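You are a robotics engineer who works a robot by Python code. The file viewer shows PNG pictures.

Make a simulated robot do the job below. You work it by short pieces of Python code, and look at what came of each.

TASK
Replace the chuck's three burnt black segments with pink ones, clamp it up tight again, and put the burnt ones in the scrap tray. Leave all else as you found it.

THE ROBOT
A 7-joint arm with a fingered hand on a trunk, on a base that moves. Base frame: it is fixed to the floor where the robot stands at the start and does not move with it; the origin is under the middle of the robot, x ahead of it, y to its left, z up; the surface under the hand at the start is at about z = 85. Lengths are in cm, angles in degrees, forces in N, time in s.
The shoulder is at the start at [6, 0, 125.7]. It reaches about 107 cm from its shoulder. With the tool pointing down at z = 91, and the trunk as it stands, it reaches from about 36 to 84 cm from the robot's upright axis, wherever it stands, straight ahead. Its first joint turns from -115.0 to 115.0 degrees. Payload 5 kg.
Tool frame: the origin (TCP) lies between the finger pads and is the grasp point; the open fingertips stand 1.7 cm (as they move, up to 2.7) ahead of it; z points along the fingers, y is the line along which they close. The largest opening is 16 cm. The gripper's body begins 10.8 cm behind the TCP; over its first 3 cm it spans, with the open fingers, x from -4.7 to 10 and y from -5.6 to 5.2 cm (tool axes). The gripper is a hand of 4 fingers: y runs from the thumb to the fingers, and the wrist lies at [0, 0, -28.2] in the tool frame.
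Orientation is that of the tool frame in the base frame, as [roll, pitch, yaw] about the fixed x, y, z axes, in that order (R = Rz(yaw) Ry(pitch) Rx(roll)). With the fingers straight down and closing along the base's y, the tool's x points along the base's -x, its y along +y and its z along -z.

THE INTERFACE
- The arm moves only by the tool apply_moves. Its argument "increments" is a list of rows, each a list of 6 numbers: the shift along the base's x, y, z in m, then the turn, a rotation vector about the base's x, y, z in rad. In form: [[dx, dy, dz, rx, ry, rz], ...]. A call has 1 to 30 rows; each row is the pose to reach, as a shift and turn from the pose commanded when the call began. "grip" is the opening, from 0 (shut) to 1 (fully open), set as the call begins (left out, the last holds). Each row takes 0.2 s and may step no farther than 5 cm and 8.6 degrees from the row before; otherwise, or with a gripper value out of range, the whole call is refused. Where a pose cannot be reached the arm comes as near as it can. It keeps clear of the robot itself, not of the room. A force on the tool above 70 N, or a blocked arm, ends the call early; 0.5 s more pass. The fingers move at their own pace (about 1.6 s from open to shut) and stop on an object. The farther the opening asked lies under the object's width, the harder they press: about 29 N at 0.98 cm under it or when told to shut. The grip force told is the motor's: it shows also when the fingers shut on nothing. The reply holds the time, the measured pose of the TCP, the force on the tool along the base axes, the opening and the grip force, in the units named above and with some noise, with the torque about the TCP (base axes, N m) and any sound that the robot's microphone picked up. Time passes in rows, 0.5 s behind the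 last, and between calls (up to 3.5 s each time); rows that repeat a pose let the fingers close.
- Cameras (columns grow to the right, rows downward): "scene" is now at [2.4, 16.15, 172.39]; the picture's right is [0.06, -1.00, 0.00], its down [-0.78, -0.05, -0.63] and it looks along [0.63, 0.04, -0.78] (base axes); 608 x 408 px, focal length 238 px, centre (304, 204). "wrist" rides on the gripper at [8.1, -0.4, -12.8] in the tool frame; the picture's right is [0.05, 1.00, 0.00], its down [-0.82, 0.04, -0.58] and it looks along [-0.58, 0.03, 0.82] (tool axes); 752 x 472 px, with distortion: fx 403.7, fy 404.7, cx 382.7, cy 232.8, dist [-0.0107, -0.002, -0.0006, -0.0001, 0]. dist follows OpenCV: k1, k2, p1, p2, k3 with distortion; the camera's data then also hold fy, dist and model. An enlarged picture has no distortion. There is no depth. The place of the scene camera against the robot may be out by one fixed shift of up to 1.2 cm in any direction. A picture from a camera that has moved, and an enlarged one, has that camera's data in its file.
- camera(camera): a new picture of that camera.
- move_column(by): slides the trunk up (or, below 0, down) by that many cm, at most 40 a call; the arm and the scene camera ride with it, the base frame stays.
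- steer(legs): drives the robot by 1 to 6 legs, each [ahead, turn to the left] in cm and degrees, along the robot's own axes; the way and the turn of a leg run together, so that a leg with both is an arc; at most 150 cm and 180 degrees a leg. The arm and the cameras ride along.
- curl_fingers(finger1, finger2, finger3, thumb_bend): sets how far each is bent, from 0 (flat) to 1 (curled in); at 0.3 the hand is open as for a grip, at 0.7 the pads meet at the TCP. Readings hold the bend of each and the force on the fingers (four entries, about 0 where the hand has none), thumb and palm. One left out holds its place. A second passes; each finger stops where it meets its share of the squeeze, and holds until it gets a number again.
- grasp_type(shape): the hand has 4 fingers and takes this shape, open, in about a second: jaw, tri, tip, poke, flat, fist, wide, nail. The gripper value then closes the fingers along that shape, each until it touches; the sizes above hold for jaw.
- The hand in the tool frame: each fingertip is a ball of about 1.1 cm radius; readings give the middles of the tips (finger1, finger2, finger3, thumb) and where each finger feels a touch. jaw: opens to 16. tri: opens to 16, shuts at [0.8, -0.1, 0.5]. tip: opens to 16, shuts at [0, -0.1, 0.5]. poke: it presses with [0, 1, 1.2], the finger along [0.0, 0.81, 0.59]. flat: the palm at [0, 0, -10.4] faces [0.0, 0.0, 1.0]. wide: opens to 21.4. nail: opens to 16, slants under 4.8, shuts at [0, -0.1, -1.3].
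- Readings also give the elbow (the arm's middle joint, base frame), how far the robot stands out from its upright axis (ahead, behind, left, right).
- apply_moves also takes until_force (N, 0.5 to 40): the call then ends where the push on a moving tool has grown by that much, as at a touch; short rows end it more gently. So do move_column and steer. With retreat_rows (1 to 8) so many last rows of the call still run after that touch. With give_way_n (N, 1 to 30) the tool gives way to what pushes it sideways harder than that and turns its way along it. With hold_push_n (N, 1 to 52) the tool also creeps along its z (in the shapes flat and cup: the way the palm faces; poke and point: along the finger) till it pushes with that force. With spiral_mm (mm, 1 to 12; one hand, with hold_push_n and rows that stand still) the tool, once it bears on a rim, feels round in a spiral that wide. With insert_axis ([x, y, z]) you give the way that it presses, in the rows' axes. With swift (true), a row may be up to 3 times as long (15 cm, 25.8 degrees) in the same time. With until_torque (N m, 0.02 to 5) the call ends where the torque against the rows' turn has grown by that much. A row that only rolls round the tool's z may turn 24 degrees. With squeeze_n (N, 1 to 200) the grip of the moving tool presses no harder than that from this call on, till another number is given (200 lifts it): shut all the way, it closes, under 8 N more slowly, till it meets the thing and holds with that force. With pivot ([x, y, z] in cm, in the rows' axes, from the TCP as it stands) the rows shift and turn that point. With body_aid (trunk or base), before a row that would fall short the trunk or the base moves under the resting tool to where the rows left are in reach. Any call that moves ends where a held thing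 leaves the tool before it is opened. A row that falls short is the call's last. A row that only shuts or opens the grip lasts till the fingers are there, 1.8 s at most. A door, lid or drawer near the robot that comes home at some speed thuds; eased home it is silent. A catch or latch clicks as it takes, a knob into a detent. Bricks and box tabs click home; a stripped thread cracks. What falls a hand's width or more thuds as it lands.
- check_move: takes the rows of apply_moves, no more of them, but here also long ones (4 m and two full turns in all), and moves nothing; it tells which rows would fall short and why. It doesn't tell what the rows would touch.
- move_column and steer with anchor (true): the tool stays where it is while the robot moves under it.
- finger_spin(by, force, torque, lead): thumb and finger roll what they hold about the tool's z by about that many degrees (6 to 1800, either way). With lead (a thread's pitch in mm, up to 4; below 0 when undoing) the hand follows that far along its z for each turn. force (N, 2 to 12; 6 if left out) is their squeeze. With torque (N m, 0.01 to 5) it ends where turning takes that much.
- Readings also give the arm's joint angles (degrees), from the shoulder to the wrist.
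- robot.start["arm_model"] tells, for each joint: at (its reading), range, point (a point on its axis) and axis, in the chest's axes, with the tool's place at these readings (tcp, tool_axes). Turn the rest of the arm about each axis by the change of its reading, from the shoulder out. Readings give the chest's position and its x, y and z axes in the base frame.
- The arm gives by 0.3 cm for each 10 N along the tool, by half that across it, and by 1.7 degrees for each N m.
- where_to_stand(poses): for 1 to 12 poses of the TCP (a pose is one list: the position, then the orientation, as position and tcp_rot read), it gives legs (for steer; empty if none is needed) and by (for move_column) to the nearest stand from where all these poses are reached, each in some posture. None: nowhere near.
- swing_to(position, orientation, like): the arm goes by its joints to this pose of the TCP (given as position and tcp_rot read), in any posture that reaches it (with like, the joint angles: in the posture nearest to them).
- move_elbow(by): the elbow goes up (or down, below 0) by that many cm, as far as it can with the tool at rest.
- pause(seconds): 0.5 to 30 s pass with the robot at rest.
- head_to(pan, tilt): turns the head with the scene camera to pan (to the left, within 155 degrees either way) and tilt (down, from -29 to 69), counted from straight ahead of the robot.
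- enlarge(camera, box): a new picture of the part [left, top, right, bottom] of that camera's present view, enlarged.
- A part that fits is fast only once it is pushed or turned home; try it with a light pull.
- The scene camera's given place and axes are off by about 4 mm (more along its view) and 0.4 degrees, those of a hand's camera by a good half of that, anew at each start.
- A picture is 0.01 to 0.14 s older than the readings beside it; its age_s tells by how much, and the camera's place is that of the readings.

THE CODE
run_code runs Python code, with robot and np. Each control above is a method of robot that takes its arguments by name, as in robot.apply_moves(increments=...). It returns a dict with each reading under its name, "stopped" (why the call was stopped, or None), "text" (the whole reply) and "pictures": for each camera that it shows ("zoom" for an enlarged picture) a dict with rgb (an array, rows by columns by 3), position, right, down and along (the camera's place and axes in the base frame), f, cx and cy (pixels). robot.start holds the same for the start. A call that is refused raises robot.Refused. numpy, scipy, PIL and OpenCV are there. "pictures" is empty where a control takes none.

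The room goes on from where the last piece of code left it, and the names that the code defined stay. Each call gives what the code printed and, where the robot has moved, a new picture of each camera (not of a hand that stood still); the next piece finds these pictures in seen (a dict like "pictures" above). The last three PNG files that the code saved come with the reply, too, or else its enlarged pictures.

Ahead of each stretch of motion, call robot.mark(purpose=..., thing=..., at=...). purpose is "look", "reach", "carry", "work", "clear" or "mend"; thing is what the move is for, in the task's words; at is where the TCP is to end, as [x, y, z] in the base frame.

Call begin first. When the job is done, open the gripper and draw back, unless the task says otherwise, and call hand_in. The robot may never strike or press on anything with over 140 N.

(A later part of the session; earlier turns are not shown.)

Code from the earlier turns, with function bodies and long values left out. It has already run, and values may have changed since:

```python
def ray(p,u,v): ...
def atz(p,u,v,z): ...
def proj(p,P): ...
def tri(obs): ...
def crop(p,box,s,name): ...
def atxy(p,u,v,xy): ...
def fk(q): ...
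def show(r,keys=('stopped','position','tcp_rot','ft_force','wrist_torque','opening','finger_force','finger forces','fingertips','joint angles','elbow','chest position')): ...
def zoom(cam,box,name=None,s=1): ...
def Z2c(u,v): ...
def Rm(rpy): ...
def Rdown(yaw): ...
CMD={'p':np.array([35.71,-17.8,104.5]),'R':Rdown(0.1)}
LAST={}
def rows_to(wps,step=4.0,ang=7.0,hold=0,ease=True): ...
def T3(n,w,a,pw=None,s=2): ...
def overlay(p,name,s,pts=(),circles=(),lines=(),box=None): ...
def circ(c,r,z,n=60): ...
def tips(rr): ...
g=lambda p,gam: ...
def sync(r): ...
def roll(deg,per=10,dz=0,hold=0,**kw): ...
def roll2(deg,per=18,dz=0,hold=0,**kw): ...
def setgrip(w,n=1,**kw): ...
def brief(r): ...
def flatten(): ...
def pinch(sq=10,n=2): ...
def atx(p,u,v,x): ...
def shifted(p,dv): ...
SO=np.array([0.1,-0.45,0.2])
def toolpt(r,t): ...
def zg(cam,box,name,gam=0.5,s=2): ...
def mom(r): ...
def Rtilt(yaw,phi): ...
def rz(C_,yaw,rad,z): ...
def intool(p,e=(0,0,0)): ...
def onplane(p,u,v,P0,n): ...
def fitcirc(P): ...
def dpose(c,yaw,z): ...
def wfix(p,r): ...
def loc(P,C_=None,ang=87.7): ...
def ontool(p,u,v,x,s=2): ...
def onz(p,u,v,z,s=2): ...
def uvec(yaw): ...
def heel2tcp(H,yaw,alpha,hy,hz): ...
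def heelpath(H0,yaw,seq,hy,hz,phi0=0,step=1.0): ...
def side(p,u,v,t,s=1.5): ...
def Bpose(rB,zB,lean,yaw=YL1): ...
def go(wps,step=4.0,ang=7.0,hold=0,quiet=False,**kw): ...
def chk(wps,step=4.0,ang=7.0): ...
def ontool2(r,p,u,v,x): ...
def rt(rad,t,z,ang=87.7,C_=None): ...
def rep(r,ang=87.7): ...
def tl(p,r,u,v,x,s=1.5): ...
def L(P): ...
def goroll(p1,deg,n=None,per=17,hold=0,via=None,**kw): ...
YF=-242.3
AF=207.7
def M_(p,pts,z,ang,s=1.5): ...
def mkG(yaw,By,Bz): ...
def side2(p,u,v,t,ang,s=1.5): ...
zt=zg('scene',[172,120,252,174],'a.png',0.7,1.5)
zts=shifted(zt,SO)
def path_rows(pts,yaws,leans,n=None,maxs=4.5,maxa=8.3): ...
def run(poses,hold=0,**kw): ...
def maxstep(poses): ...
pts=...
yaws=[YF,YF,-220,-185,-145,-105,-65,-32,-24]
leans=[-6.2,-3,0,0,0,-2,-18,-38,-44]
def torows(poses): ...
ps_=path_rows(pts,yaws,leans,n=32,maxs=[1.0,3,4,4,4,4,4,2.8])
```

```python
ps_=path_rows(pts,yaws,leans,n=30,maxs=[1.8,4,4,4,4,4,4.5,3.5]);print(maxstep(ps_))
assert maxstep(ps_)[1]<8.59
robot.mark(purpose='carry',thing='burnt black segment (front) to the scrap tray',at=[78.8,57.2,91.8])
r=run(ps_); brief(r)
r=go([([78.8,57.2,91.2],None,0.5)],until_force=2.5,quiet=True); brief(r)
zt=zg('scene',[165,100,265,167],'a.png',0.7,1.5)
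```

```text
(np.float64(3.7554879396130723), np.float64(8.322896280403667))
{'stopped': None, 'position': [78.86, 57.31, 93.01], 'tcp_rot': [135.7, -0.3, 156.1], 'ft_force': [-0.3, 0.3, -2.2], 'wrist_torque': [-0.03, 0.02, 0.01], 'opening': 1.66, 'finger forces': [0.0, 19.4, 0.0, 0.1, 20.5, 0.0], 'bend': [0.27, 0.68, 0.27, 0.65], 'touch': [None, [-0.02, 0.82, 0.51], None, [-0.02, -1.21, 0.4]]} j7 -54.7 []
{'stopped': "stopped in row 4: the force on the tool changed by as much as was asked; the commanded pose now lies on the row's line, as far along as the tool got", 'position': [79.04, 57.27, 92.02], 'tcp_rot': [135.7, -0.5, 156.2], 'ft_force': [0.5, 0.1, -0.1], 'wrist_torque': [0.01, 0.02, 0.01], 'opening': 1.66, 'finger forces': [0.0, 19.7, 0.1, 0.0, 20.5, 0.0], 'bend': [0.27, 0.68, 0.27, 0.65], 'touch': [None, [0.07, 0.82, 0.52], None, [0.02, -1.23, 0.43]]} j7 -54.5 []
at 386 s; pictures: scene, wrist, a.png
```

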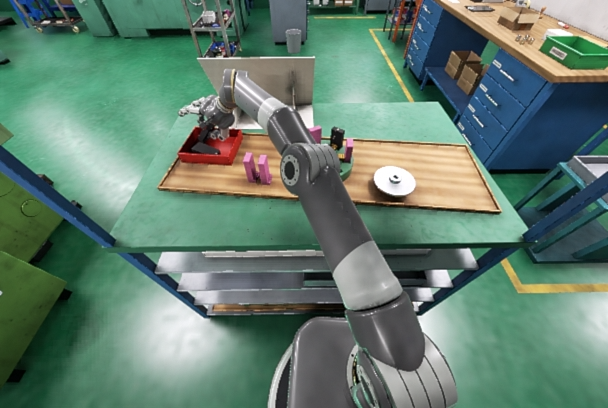

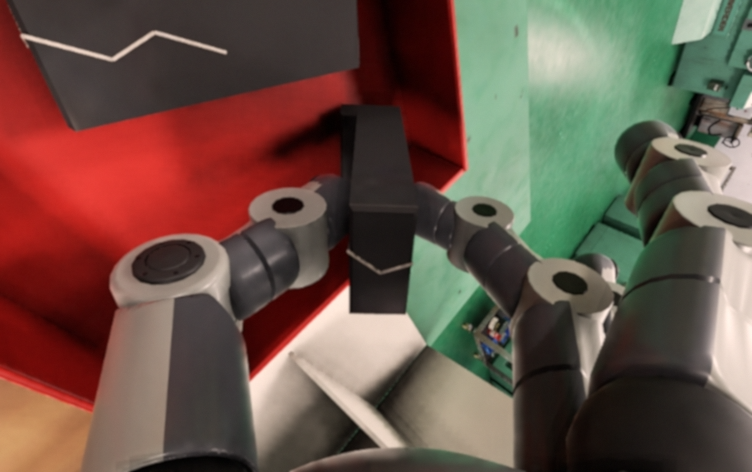

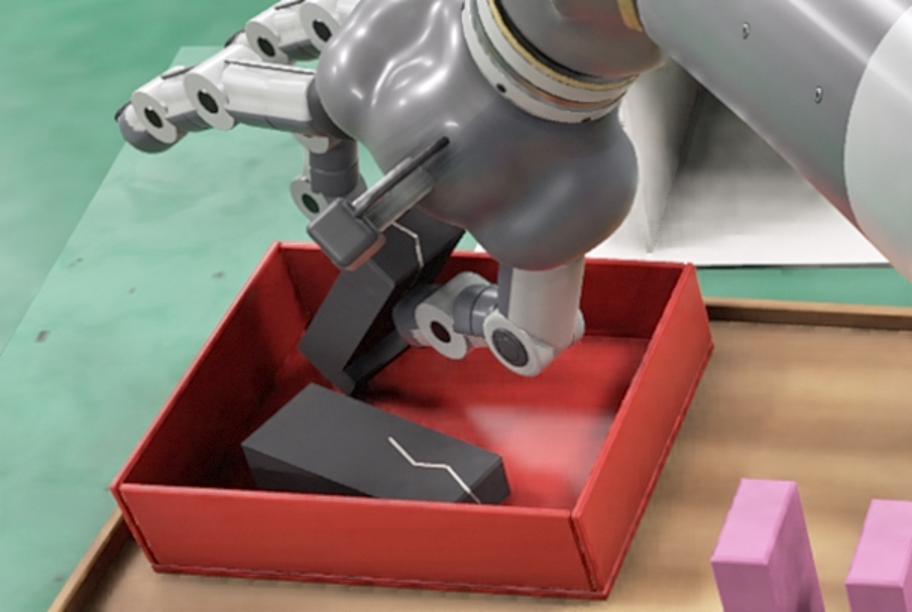

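```python
robot.mark(purpose='clear',thing='burnt black segment in the scrap tray',at=[75.8,50.3,98])
CMD['p']=np.array([78.95,57.28,92.02]);CMD['R']=Rtilt(-23.9,-44.2)
r=setgrip(6.0,n=3); brief(r)
d=uvec(-24)
P0=CMD['p'].copy()
r=go([(P0-d*3.7+[0,0,1.2],None,1.0),(P0-d*7.2+[0,0,6],Rtilt(-26,-39),3)],quiet=True); brief(r)
hv=rt(8.2,-0.12,96.6,AF)
robot.mark(purpose='reach',thing='brass dog of the front pocket',at=[float(x) for x in rt(7.9,-0.12,90.7,AF)])
pts=[CMD['p'],[71.5,38,100.5],[66.5,25,100],[62,13.5,99.7],hv+[0,0,3.0],hv]
ps_=path_rows(pts,[-26,-65,-135,-205,YF,YF],[-39,-16,-1,0,0,5],maxs=[4,4,4,4,1.6],maxa=8.5);print(len(ps_),maxstep(ps_))
r=run(ps_); rep(r,AF)
r=robot.curl_fingers(finger2=0.73,thumb_bend=0.545)
r=robot.pause(seconds=0.8); rep(r,AF)
zt=zg('scene',[172,120,252,174],'b.png',0.7,1.2)
z1=zg('wrist',[150,70,450,258],'a.png',0.6,1.5)
```

```text
{'stopped': None, 'position': [79.0, 57.27, 91.99], 'tcp_rot': [135.7, -0.5, 156.2], 'mean force': [-0.25, -0.37, -0.59], 'ft_force': [0.0, -1.2, -0.2], 'wrist_torque': [0.03, -0.01, -0.02], 'opening': 6.13, 'finger forces': [0.0, 0.0, 0.1, 0.0, 0.6, 0.0], 'bend': [0.02, 0.55, 0.01, 0.55], 'touch': [None, None, None, [0.05, -3.79, -2.27]]} j7 -54.5 []
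{'stopped': None, 'position': [75.79, 50.61, 97.98], 'tcp_rot': [140.8, -0.2, 154.0], 'ft_force': [0.3, 0.2, -0.7], 'wrist_torque': [-0.01, -0.01, 0.05], 'opening': 6.06, 'finger forces': [0.1, 0.0, 0.0, 0.1, 0.1, 0.1], 'bend': [0.02, 0.55, 0.01, 0.55]} j7 -51.3 []
29 (np.float64(2.8359495910888617), np.float64(8.27967839654545))
TCP [ 8.19 -0.1 ] 96.59 [-175.3, -0.1, -62.4] stopped False F [0.4, -1.0, 0.5] T [0.0, 0.04, 0.01] ff [0.0, 0.0, 0.0, 0.0, 0.0, 0.1] open 6.05
   f2 [0.04, 4.0, 0.56] [12.13 -0.07] 95.7 
   th [0.01, -4.32, 0.37] [ 3.86 -0.08] 96.58 
TCP [ 8.19 -0.1 ] 96.6 [-175.3, -0.1, -62.4] stopped False F [0.08, -0.01, 0.12] T [0.0, 0.03, -0.02] ff [0.0, 0.1, 0.1, 0.0, 0.0, 0.1] open 15.64
   f2 [0.0, 0.43, 0.19] [ 8.61 -0.1 ] 96.38 
   th [-0.04, -4.45, 0.49] [ 3.72 -0.13] 96.48
at 399 s; pictures: scene, wrist, b.png, a.png
```

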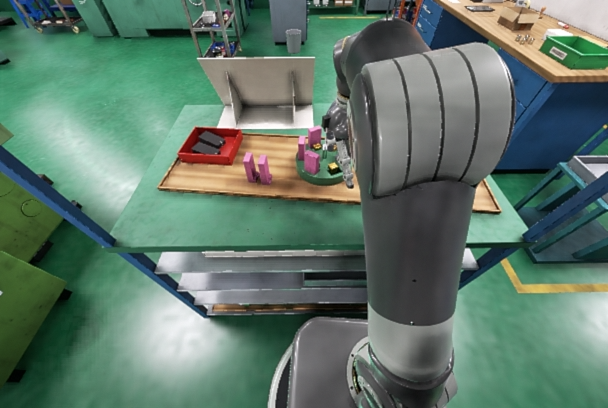

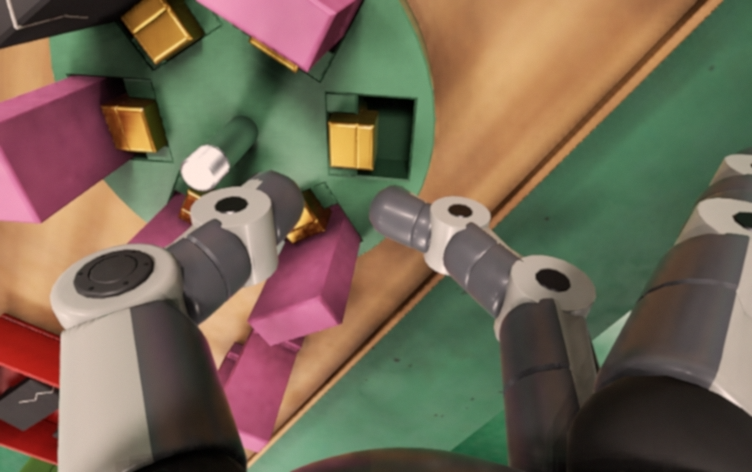

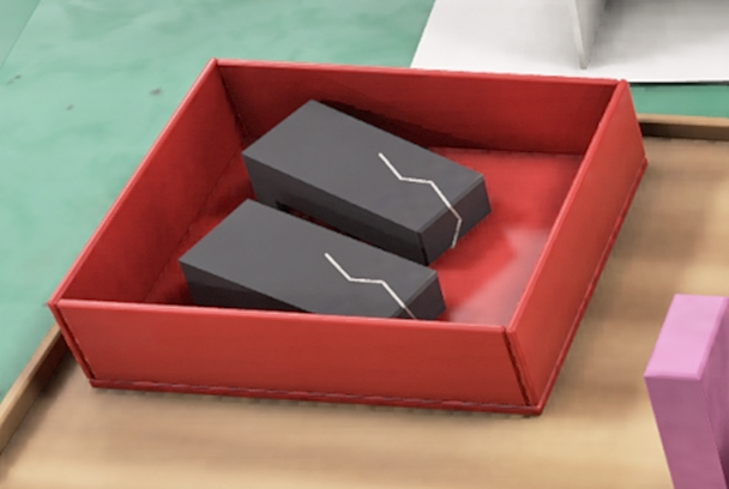

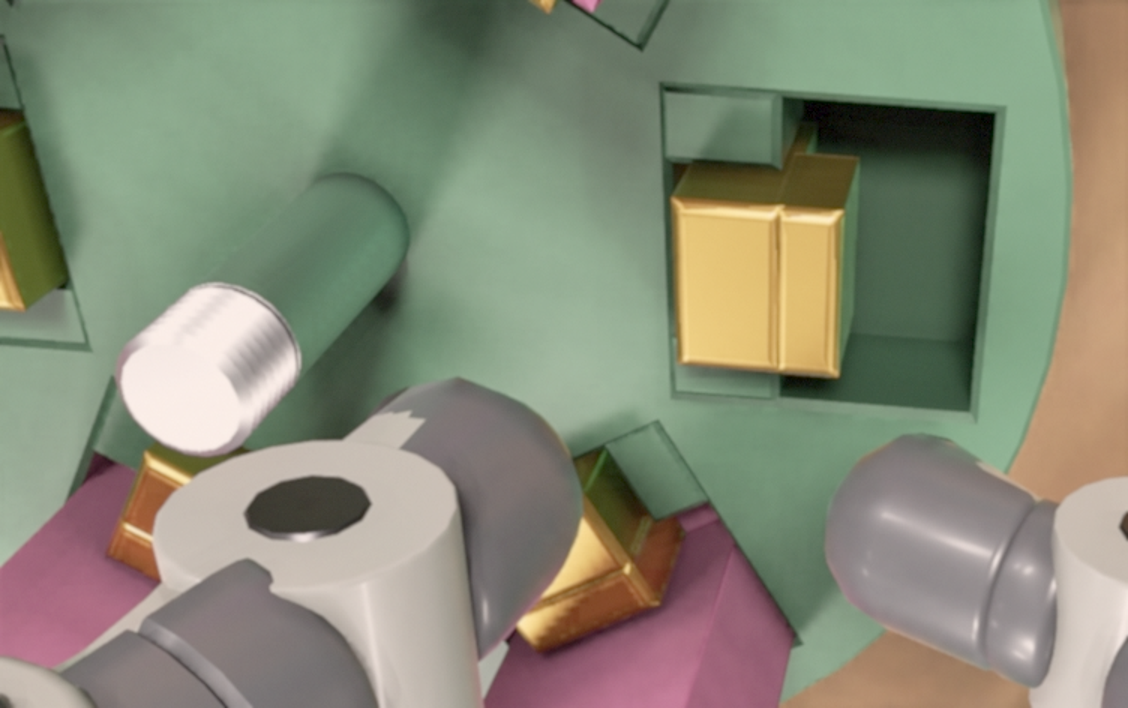

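```python
pz=wfix(z1,r)
print('pocket',M_(pz,[(660,82),(1007,106),(977,420),(671,398)],89.74,AF))
print('dog',M_(pz,[(671,197),(843,208),(839,377),(679,364)],91.0,AF))
print('stud',M_(pz,[(184,396)],95.3,AF))
```

```text
pocket [(4.67, 1.95), (9.17, 1.98), (9.19, -2.55), (4.7, -2.61)]
dog [(5.04, 0.89), (7.23, 0.93), (7.26, -1.42), (5.08, -1.42)]
stud [(0.51, -0.16)]
at 399 s; pictures: none, as the robot has not moved
```

```python
r=go([(rt(7.95,0.0,92.4,AF),Rtilt(YF,10.3),1.4)],quiet=True,squeeze_n=20)
r=go([(rt(7.92,0.0,91.3,AF),None,0.4),(rt(7.9,0.0,90.74,AF),None,0.19)],until_force=2.0,hold=1,quiet=True); rep(r,AF)
z1=zg('wrist',[200,110,460,273],'a.png',0.6,1.5)
```

```text
TCP [ 8.1  -0.03] 90.81 [-169.7, -0.1, -62.3] stopped False F [-0.3, -0.6, 0.9] T [0.0, 0.03, -0.02] ff [0.0, 0.6, 0.0, 0.1, 0.1, 0.1] open 15.64
   f2 [-0.04, 0.28, 0.21] [ 8.33 -0.07] 90.55  touch [ 9.3  -0.06] 89.76 d=[-0.85 -0.45 -0.8 ]
   th [-0.04, -4.45, 0.49] [ 3.63 -0.07] 91.12
at 402 s; pictures: scene, wrist, a.png
```

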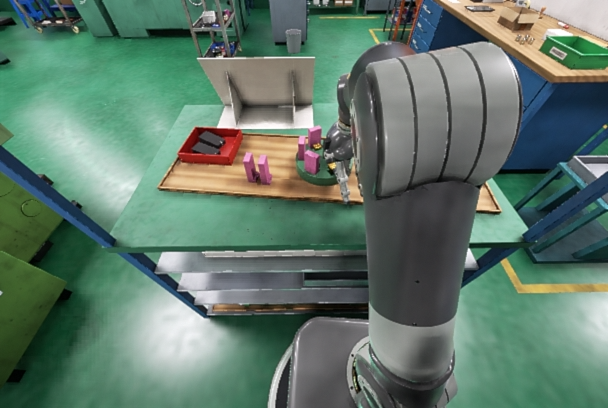

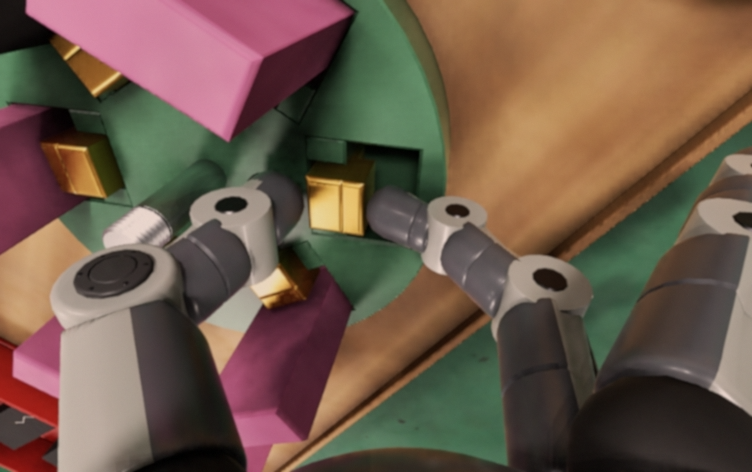

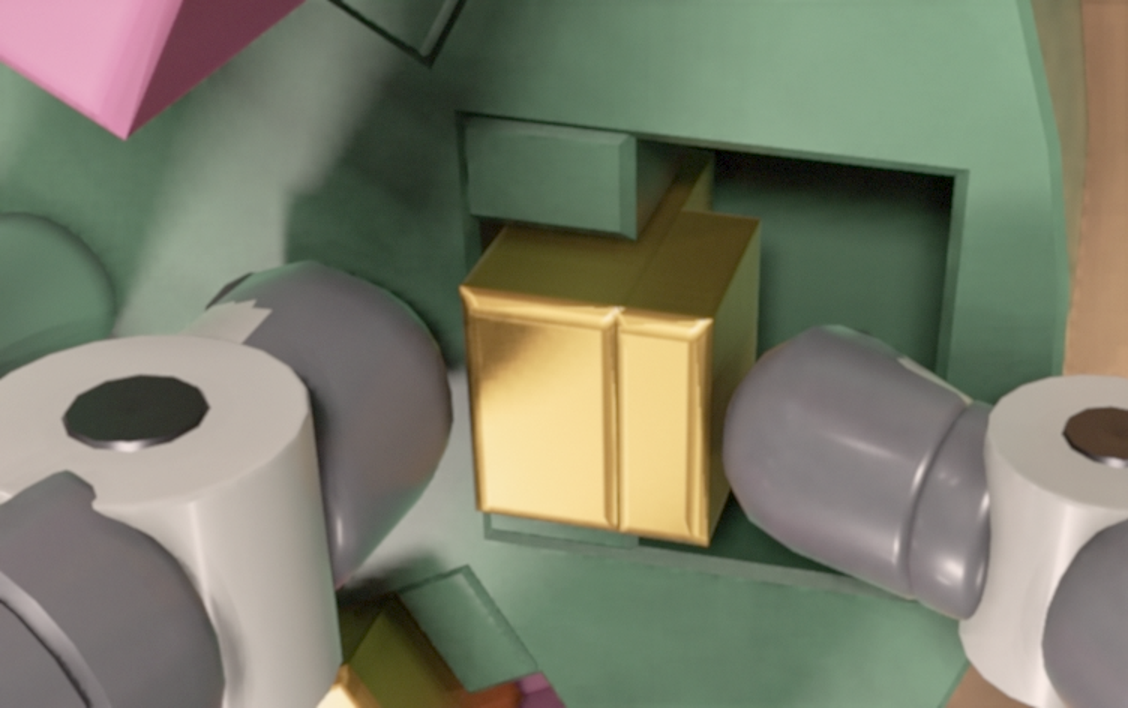

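```python
r=robot.curl_fingers(finger2=0.78,thumb_bend=0.615); rep(r,AF)
r=robot.pause(seconds=0.5); rep(r,AF)
z1=zg('wrist',[200,110,460,273],'a.png',0.6,1.5)
```

```text
TCP [ 7.98 -0.09] 91.02 [-169.2, -0.2, -62.4] stopped False F [1.16, 0.36, 2.4] T [0.11, -0.22, -0.02] ff [0.0, 8.1, 0.0, 0.0, 13.7, 0.0] open 14.92
   f2 [-0.05, 0.38, 0.07] [ 8.34 -0.14] 90.88  touch [ 7.57 -0.11] 90.75 d=[ 0.69  0.33 -0.13]
   th [0.03, -3.68, 0.6] [ 4.26 -0.05] 91.12  touch [ 4.54 -0.15] 90.41 d=[-0.3  -0.04 -0.71]
TCP [ 7.99 -0.1 ] 91.02 [-169.2, -0.2, -62.4] stopped False F [2.05, 0.48, 4.95] T [0.15, -0.2, -0.05] ff [0.0, 8.0, 0.0, 0.1, 13.4, 0.0] open 14.92
   f2 [-0.05, 0.38, 0.07] [ 8.35 -0.15] 90.88  touch [ 7.56 -0.08] 90.83 d=[ 0.73  0.31 -0.05]
   th [0.03, -3.68, 0.6] [ 4.26 -0.06] 91.12  touch [ 4.65 -0.2 ] 90.59 d=[-0.41 -0.06 -0.53]
at 404 s; pictures: scene, wrist, a.png
```

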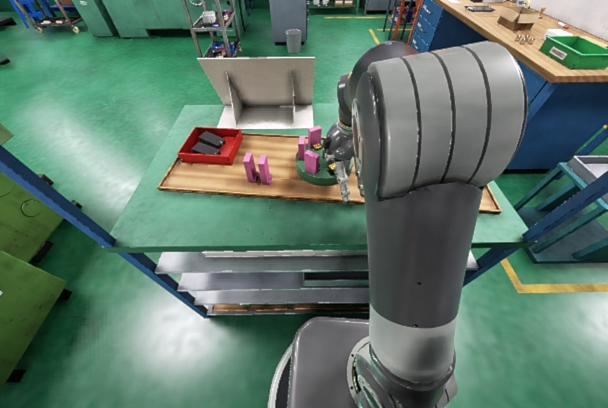

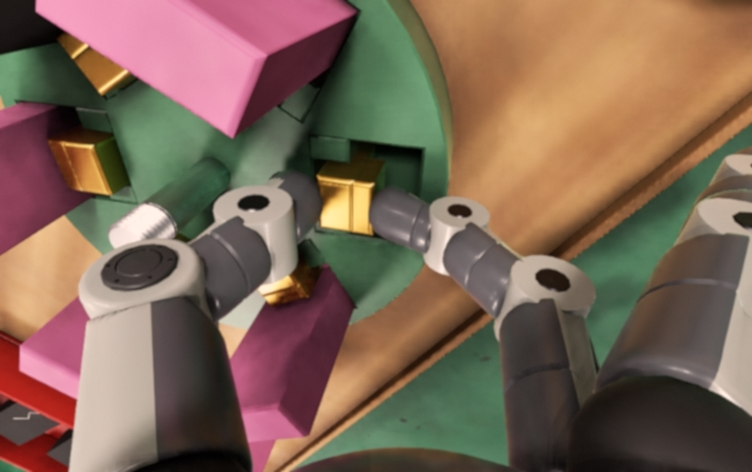

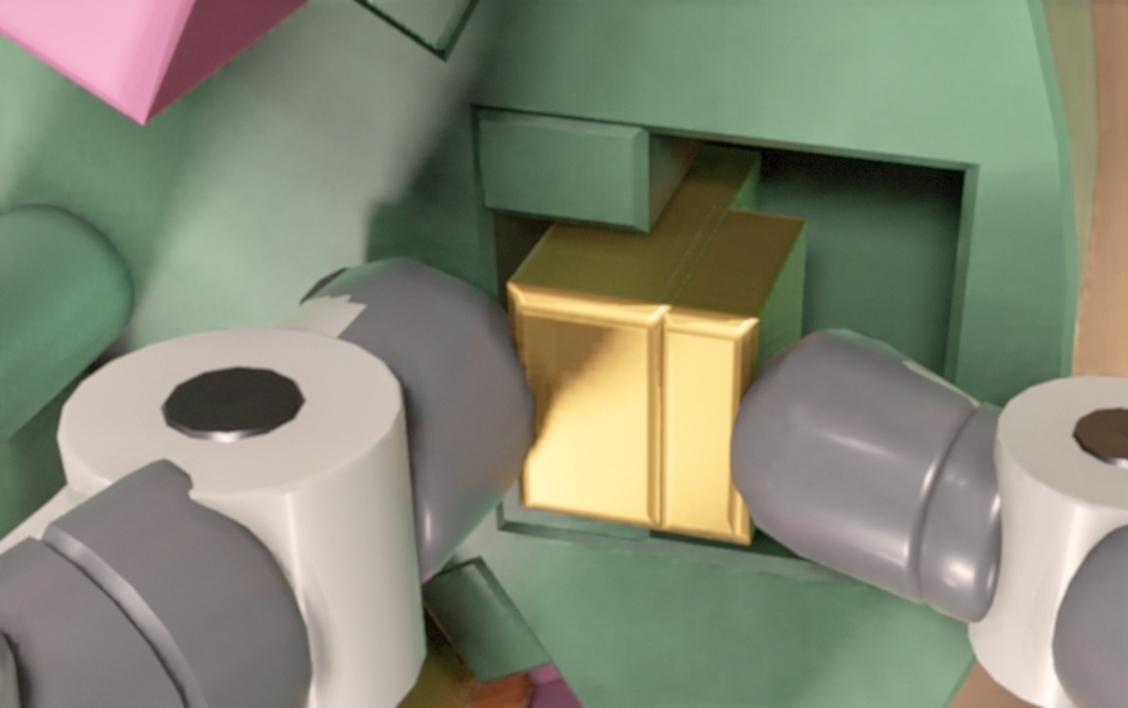

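```python
robot.mark(purpose='carry',thing='brass dog of the front pocket',at=[71,28.6,89.7])
r=go([(rt(7.95,0.0,92.0,AF),None,0.25),(rt(8.1,0.0,94.6,AF),None,0.5)],hold=1,quiet=True); rep(r,AF)
z1=zg('wrist',[230,110,460,254],'a.png',0.6,1.5)
```

```text
TCP [ 8.29 -0.11] 94.59 [-169.9, -0.2, -62.3] stopped False F [0.1, -0.1, -1.2] T [0.0, 0.01, 0.02] ff [0.1, 9.1, 0.0, 0.0, 8.9, 0.0] open 14.83
   f2 [-0.03, 0.51, 0.22] [ 8.75 -0.14] 94.28  touch [ 7.91 -0.1 ] 94.32 d=[0.77 0.36 0.04]
   th [0.03, -3.68, 0.62] [ 4.56 -0.08] 94.63  touch [ 5.66 -0.11] 94.47 d=[-0.99 -0.49 -0.16]
at 407 s; pictures: scene, wrist, a.png
```

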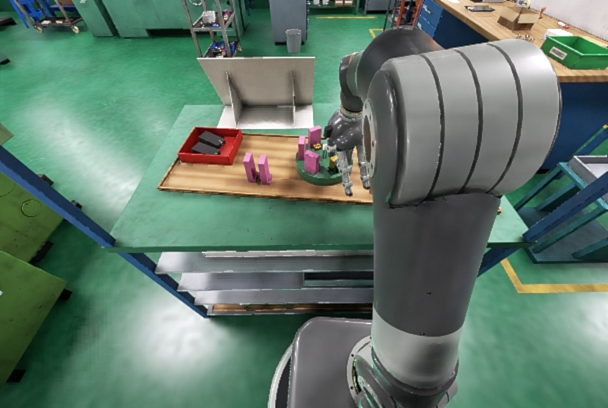

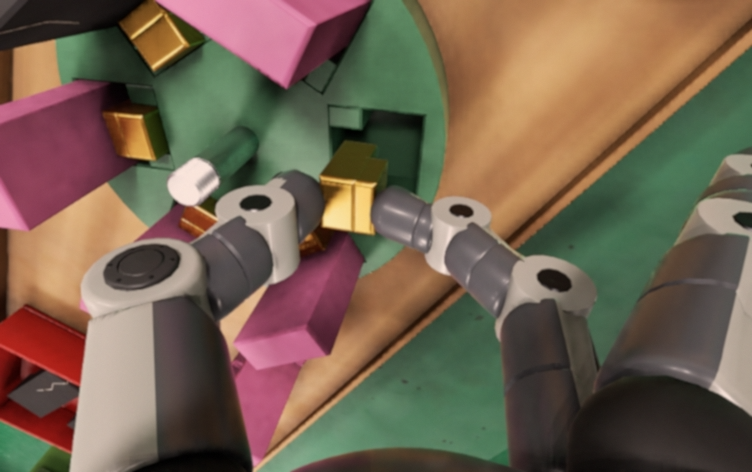

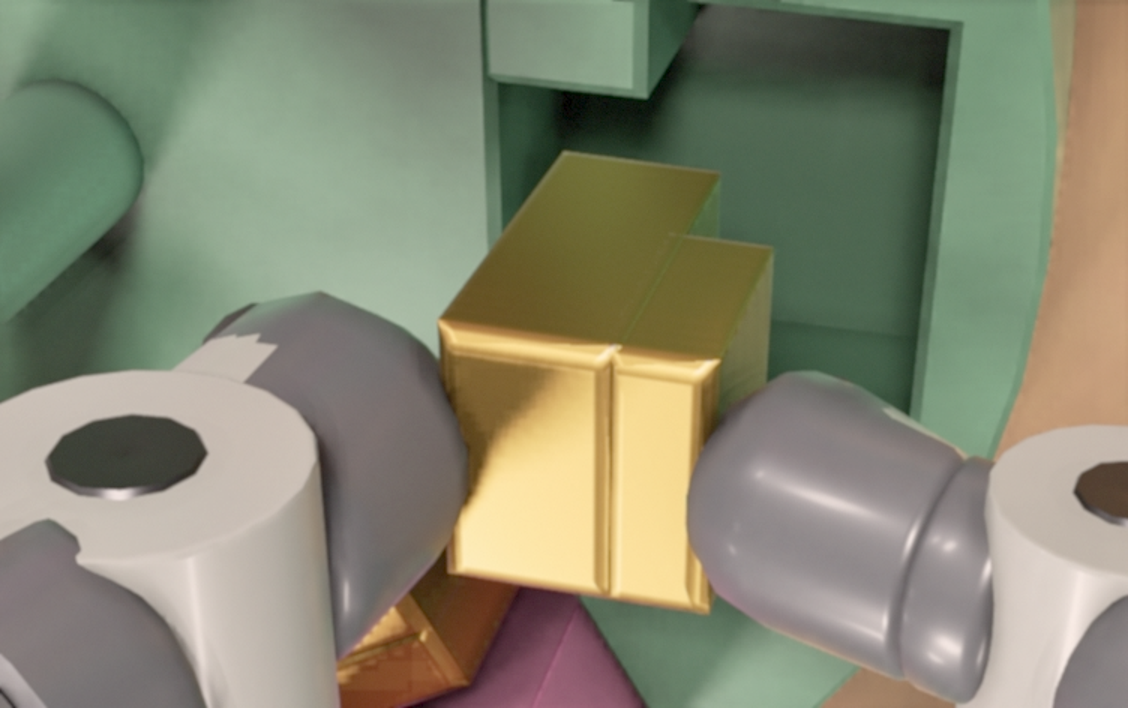

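```python
for x in (1.2,1.3):
    D_={n:tl(z1,r,u,v,x)[1:] for n,(u,v) in dict(bi=(564,151),bo=(719,172),N=(773,247),ti=(438,319),to=(721,361)).items()}
    print(x,{k:tuple(float(a) for a in v) for k,v in D_.items()},np.degrees(np.arctan2(D_['bi'][0]-D_['ti'][0],D_['bi'][1]-D_['ti'][1])),np.degrees(np.arctan2(D_['N'][0]-D_['to'][0],D_['N'][1]-D_['to'][1])))
for x in (-1.15,-1.05):
    print(x,{n:tuple(float(a) for a in tl(z1,r,u,v,x)[1:]) for n,(u,v) in dict(ti=(448,573),to=(710,612)).items()})
```

```text
1.2 {'bi': (-1.7, 3.44), 'bo': (-0.34, 3.15), 'N': (0.12, 1.69), 'ti': (-2.37, 0.18), 'to': (-0.28, -0.27)} 11.61379645813766 11.534620653644717
1.3 {'bi': (-1.68, 3.2), 'bo': (-0.34, 2.91), 'N': (0.11, 1.48), 'ti': (-2.35, -0.02), 'to': (-0.28, -0.45)} 11.754076907132143 11.424067342001086
-1.15 {'ti': (-2.4, 0.28), 'to': (-0.26, -0.1)}
-1.05 {'ti': (-2.38, 0.14), 'to': (-0.27, -0.24)}
at 407 s; pictures: none, as the robot has not moved
```

```python
pts=[CMD['p'],rt(8.4,0,98.0,AF),rt(8.3,-0.5,100.6,AF),[64,15.5,101.3],[69.5,26,100.9],[71,28.9,96.5],[71,28.9,90.2]]
ps_=path_rows(pts,[YF,YF,YF+12,-150,-45,-10,-2.3],[10.3,7,4,3,4,9,11.7],maxs=[2.4,2.4,3,3,3,2.6],maxa=8.55);print(len(ps_),maxstep(ps_))
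r=run(ps_); brief(r)
r=go([([71,28.9,88.6],None,0.25)],until_force=1.8,quiet=True); brief(r); print(r['fingertips'])
z1=zg('wrist',[230,110,460,254],'a.png',0.6,1.5)
z2=zg('scene',[260,135,320,175],'b.png',0.6,1.5)
```

```text
32 (np.float64(2.9658850213861996), np.float64(8.309765312803265))
{'stopped': None, 'position': [70.8, 28.81, 90.36], 'tcp_rot': [-168.3, -0.3, 177.5], 'ft_force': [0.0, -0.7, -1.9], 'wrist_torque': [0.06, 0.0, 0.01], 'opening': 14.77, 'finger forces': [0.0, 8.8, 0.0, 0.0, 8.1, 0.0], 'bend': [0.02, 0.73, 0.01, 0.6], 'touch': [None, [-0.03, -0.31, 0.38], None, [0.04, -2.51, 0.69]]} j7 -101.8 []
{'stopped': "stopped in row 5: the force on the tool changed by as much as was asked; the commanded pose now lies on the row's line, as far along as the tool got", 'position': [70.98, 28.94, 89.66], 'tcp_rot': [-168.5, -0.2, 177.5], 'ft_force': [0.1, -0.6, -0.7], 'wrist_torque': [0.06, 0.02, -0.02], 'opening': 14.77, 'finger forces': [0.0, 9.5, 0.0, 0.0, 9.2, 0.0], 'bend': [0.02, 0.73, 0.01, 0.6], 'touch': [None, [-0.09, -0.33, 0.26], None, [-0.02, -2.57, 0.7]]} j7 -100.9 []
[[2.93, 12.3, -1.32], [-0.01, 0.51, 0.11], [-2.95, 12.49, -1.55], [0.03, -3.68, 0.62]]
at 419 s; pictures: scene, wrist, a.png, b.png
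```

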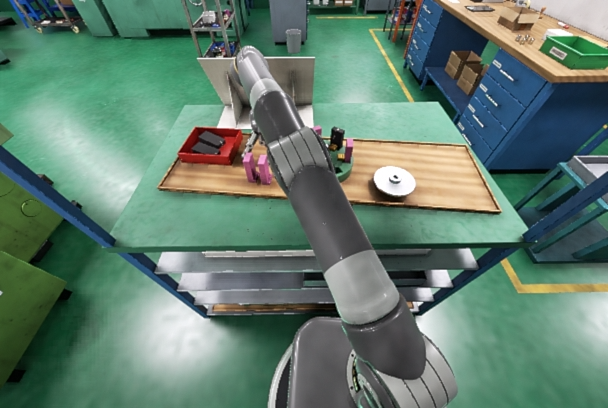

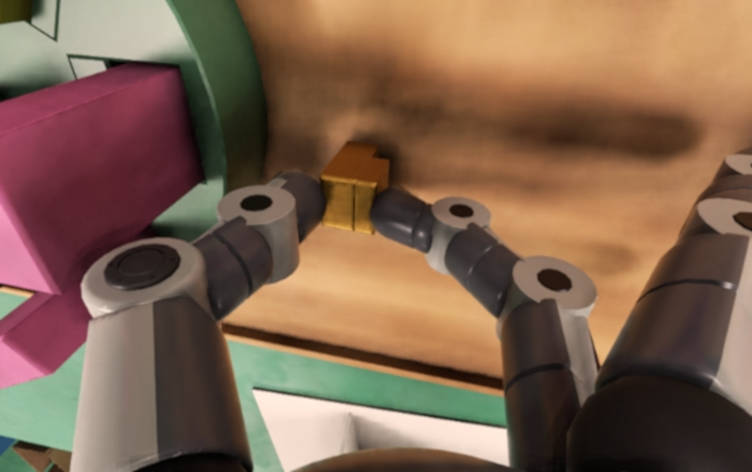

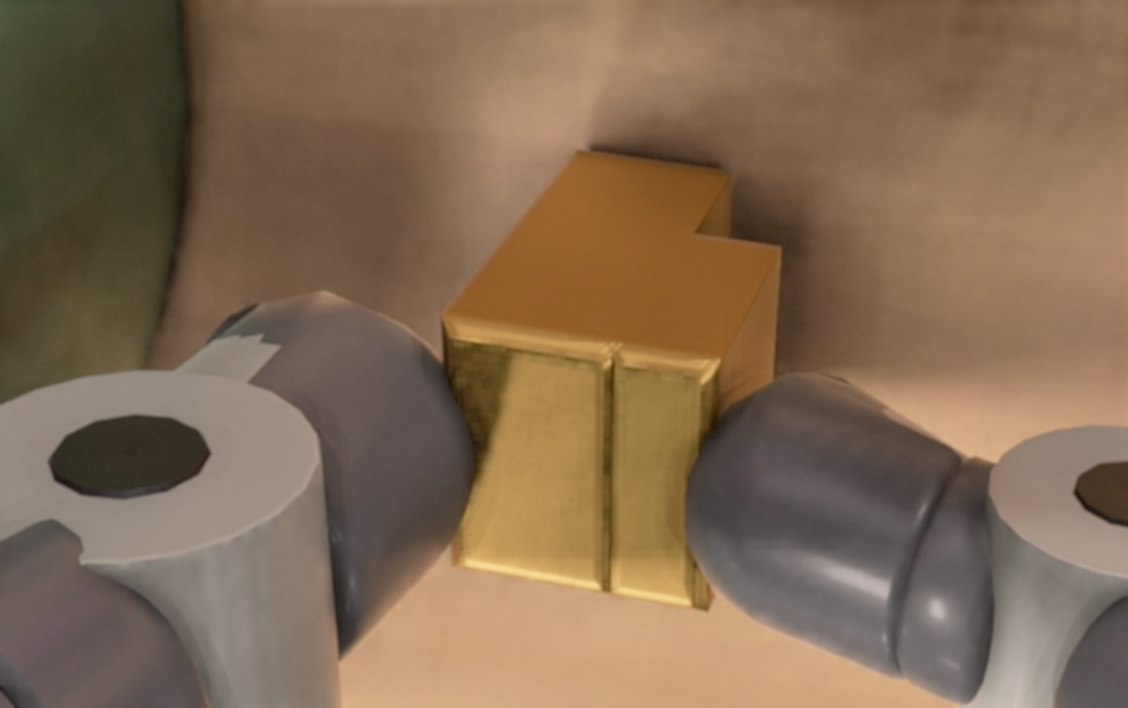

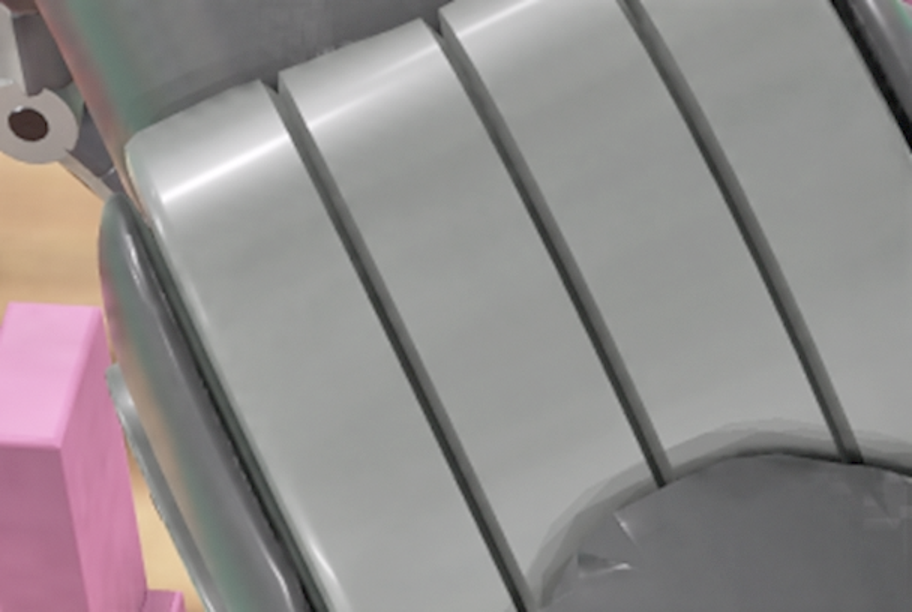

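```python
robot.mark(purpose='clear',thing='brass dog of the front pocket',at=[71,29.3,93])
CMD['p']=np.array([70.95,28.9,89.66]);CMD['R']=Rtilt(-2.4,11.6)
r=go([(CMD['p']+[0,0,-0.08],None)],quiet=True)
r=robot.curl_fingers(finger2=0.675,thumb_bend=0.565); print(r['fingertips'],r['finger forces'])
z1=zg('wrist',[230,110,460,254],'b.png',0.6,1.2); DOG1=(z1,r)
robot.mark(purpose='reach',thing='pink spare segment 2',at=[60.3,38.25,94.9])
pts=[CMD['p'],[70.95,29.0,92.5],[70,31.5,97.8],[65,36,99.3],[60.3,38.25,97.7]]
ps_=path_rows(pts,[-2.4,-2.4,-2.5,-3,-3],[11.6,10,3,0,0],maxs=[1.3,3,3,2.2]);print(len(ps_),maxstep(ps_))
r=run(ps_,hold=1); brief(r)
r=robot.curl_fingers(thumb_bend=0.612); print(r['fingertips'])
z1=zg('wrist',[200,50,500,238],'a.png',0.8,1.5)
```

```text
[[2.93, 12.3, -1.32], [-0.02, 1.7, 0.57], [-2.95, 12.49, -1.55], [-0.03, -4.14, 0.4]] [0.1, 0.1, 0.1, 0.1, 0.1, 0.1]
10 (np.float64(3.161618746558062), np.float64(3.1844747190632186))
{'stopped': None, 'position': [60.33, 38.1, 97.48], 'tcp_rot': [-179.8, -0.1, 177.1], 'ft_force': [0.1, 0.1, 0.1], 'wrist_torque': [0.0, 0.04, -0.03], 'opening': 15.28, 'finger forces': [0.0, 0.0, 0.0, 0.0, 0.1, 0.0], 'bend': [0.02, 0.67, 0.01, 0.56]} j7 -87.8 []
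[[2.93, 12.3, -1.32], [-0.07, 1.59, 0.68], [-2.95, 12.49, -1.55], [0.02, -3.17, 0.37]]
at 425 s; pictures: scene, wrist, b.png, a.png
```

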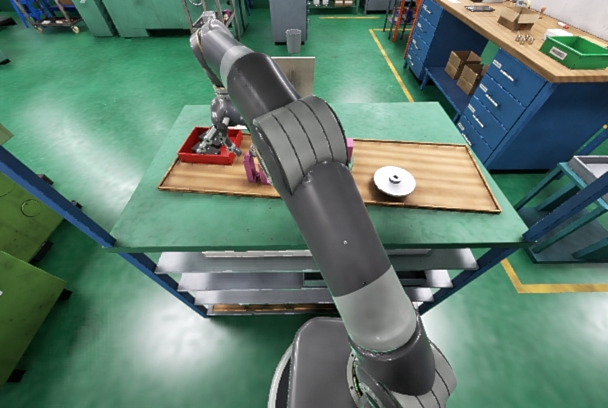

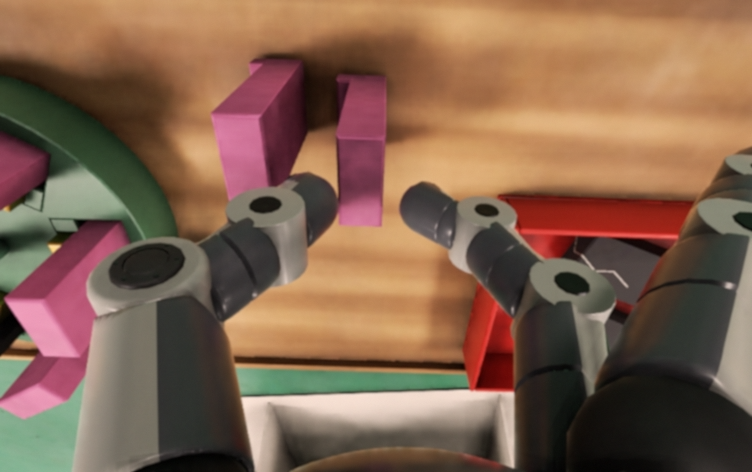

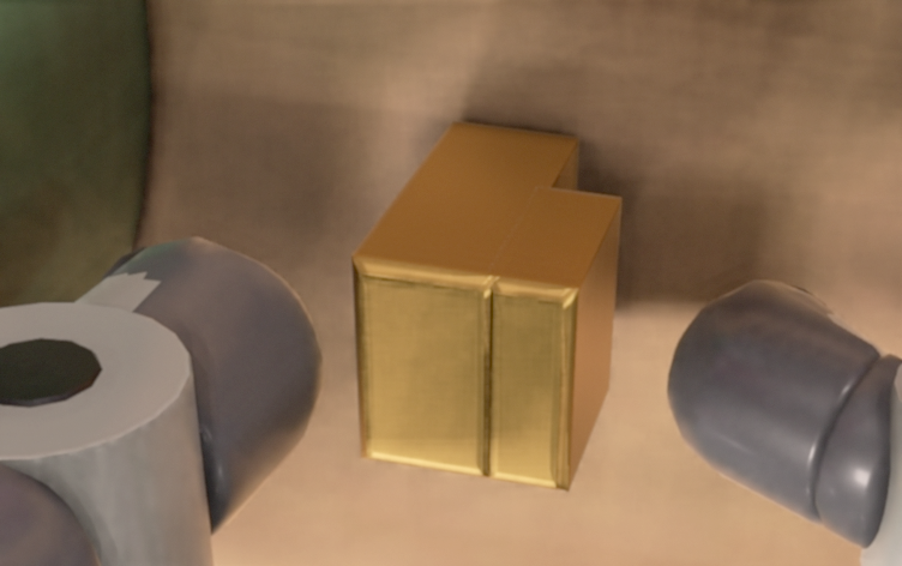

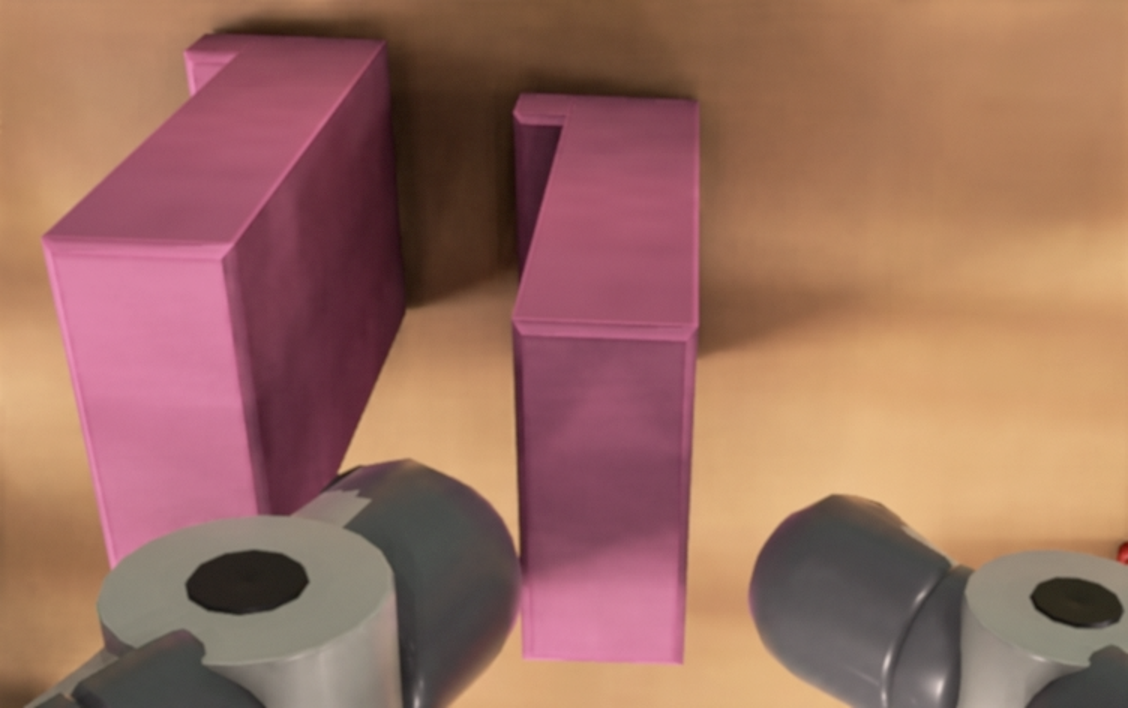

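```python
pz=wfix(z1,r);Rr=Rm(r['tcp_rot']);Pp=np.array(r['position'])
def T_(u,v,z,s=1.5,p=None): return tuple(float(a) for a in np.round(Rr.inv().apply(atz(pz if p is None else p,u/s,v/s,z)-Pp),2))
for zt_ in (95.15,95.3):
    print(zt_,'s2',[T_(u,v,zt_) for u,v in [(512,318),(699,324),(683,663),(523,659)]])
    print('   s3',[T_(u,v,zt_) for u,v in [(42,236),(232,245),(270,515)]])
print('bottom s2',[T_(u,v,85.85) for u,v in [(520,94),(697,100)]],'s3',[T_(u,v,85.85) for u,v in [(205,35),(386,41),(407,306)]])
pd=wfix(*DOG1)
print('dog bottom',[L(atz(pd,u/1.2,v/1.2,85.85)) for u,v in [(454,122),(579,137)]],'top',[L(atz(pd,u/1.2,v/1.2,89.35)) for u,v in [(352,256),(579,289),(569,490),(361,456)]])
```

```text
95.15 s2 [(2.07, -1.86, 2.34), (2.1, 0.1, 2.33), (-2.22, 0.14, 2.33), (-2.26, -1.8, 2.33)]
   s3 [(2.7, -6.61, 2.36), (2.7, -4.7, 2.35), (-0.42, -4.65, 2.35)]
95.3 s2 [(2.13, -1.84, 2.19), (2.16, 0.1, 2.18), (-2.12, 0.14, 2.18), (-2.16, -1.78, 2.18)]
   s3 [(2.75, -6.55, 2.21), (2.76, -4.65, 2.2), (-0.33, -4.61, 2.2)]
bottom s2 [(1.97, -2.58, 11.64), (2.02, 0.17, 11.63)] s3 [(2.6, -7.35, 11.66), (2.65, -4.61, 11.65), (-1.55, -4.53, 11.64)]
dog bottom [array([-1.7 ,  1.26]), array([-0.25,  1.27])] top [array([-1.72,  1.28]), array([0.51, 1.26]), array([ 0.5 , -1.05]), array([-1.72, -1.03])]
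at 425 s; pictures: none, as the robot has not moved
```

```python
P0=CMD['p'].copy();u3=uvec(-3)
r=go([(P0+u3*0.3+[0.03,0,-1.0],None,0.6),(P0+u3*0.3+[0.03,0,-2.75],None,0.35)],until_force=3,hold=1,quiet=True); brief(r)
r=setgrip(0,n=2,squeeze_n=18); r=robot.pause(seconds=1.0); brief(r); print(r['fingertips'])
z1=zg('wrist',[200,50,500,238],'a.png',0.8,1.5)
```

```text
{'stopped': None, 'position': [60.31, 38.46, 94.86], 'tcp_rot': [-179.8, -0.1, 177.1], 'ft_force': [0.1, 0.6, 0.5], 'wrist_torque': [0.0, 0.01, -0.02], 'opening': 14.28, 'finger forces': [0.1, 0.1, 0.0, 0.0, 0.2, 0.0], 'bend': [0.02, 0.67, 0.01, 0.61]} j7 -85.6 []
{'stopped': None, 'position': [60.32, 38.48, 94.83], 'tcp_rot': [-179.8, -0.1, 177.1], 'mean force': [-0.15, -0.21, 0.07], 'ft_force': [0.0, -0.1, -0.7], 'wrist_torque': [0.02, -0.03, -0.02], 'opening': 1.54, 'finger forces': [0.0, 16.5, 0.1, 0.1, 16.5, 0.0], 'bend': [0.27, 0.7, 0.27, 0.63], 'touch': [None, [-0.06, 0.35, 0.51], None, [0.04, -1.64, 0.49]]} j7 -85.6 []
[[2.97, 9.42, 0.52], [0.08, 1.15, 0.59], [-3.04, 9.46, 0.38], [-0.05, -2.57, 0.41]]
at 429 s; pictures: scene, wrist, a.png
```

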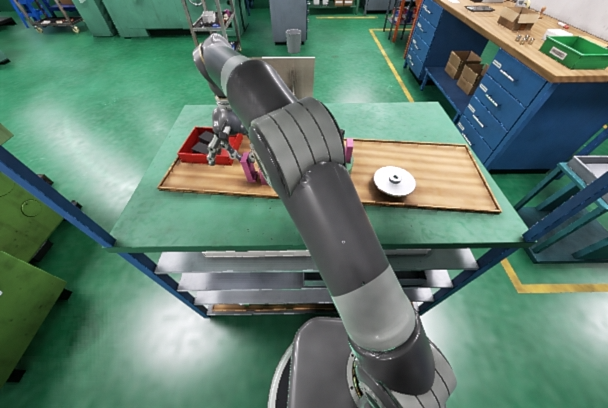

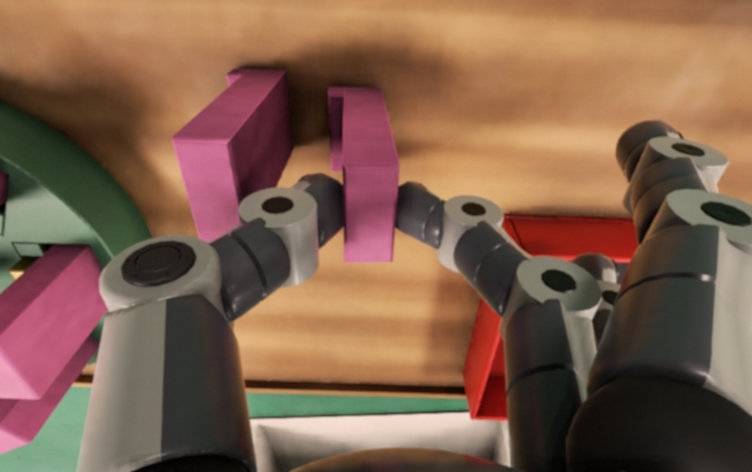

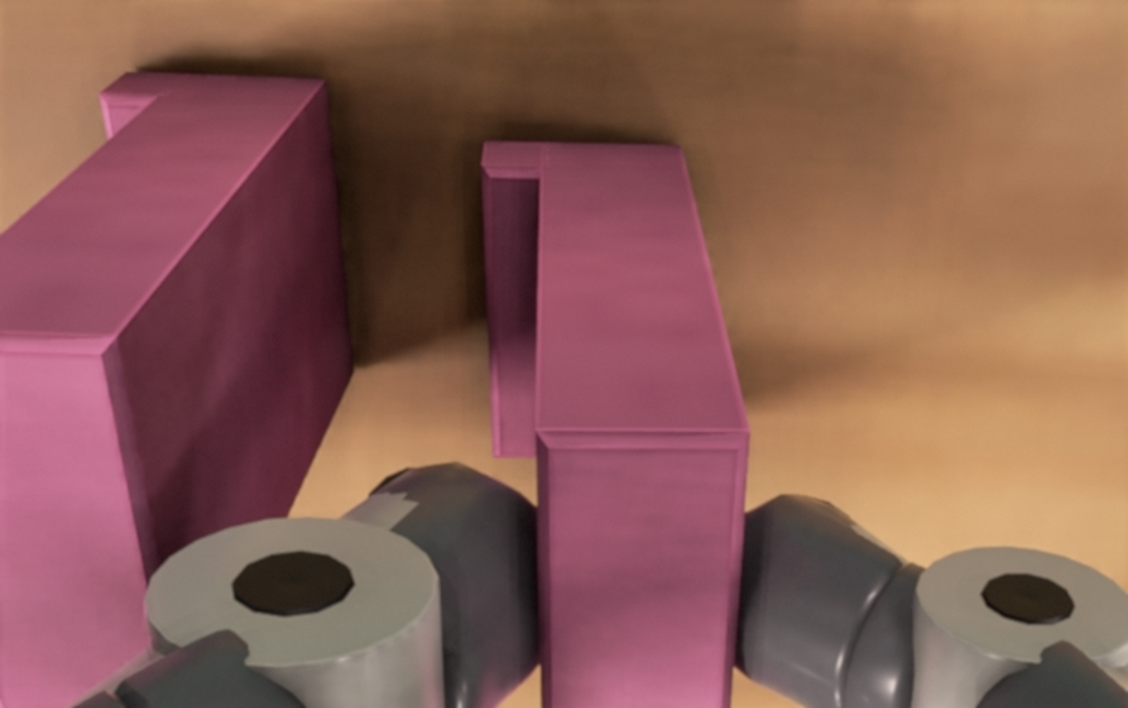

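```python
top=tl(z1,r,749,431,2.1);bot=tl(z1,r,682,146,2.0);print(top,bot)
tilt=np.degrees(np.arctan2(top[1]-bot[1],bot[2]-top[2]));print(tilt)
u_=uvec(-2.3);tv=np.array([-u_[1],u_[0],0])
def stp(rr,t,z): return np.array([71.0,28.0,z])+u_*rr+tv*t
robot.mark(purpose='carry',thing='pink spare segment 2 to the dog',at=[float(x) for x in stp(2.2,0.28,94.8)])
pts=[CMD['p'],CMD['p']+[0.3,0.1,1.2],[65,38.4,96.3],[69.5,35.5,96.0],stp(3.9,0.28,95.55)]
ps_=path_rows(pts,[-3,-3,-3,-2.5,-2.3],[0,0,-1.5,-3,-tilt],maxs=[0.8,2.6,2.6,1.8]);print(len(ps_),maxstep(ps_))
r=run(ps_,hold=2); brief(r)
z1=zg('wrist',[270,70,470,196],'a.png',0.7,1.5)
z2=zg('scene',[260,135,320,175],'b.png',0.6,1.2)
```

```text
[ 2.1   0.42 -0.11] [ 2.   -0.2   9.29]
3.773617434212288
8 (np.float64(2.7320805594027946), np.float64(0.831514033086318))
{'stopped': None, 'position': [70.76, 31.9, 95.46], 'tcp_rot': [176.6, -0.1, 177.5], 'mean force': [0.18, 0.04, -2.22], 'ft_force': [0.6, -0.2, -2.7], 'wrist_torque': [0.02, -0.01, -0.02], 'opening': 1.54, 'finger forces': [0.0, 16.4, 0.0, 0.1, 16.4, 0.1], 'bend': [0.27, 0.7, 0.27, 0.63], 'touch': [None, [0.03, 0.44, 0.56], None, [-0.02, -1.57, 0.52]]} j7 -100.0 []
at 431 s; pictures: scene, wrist, a.png, b.png
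```

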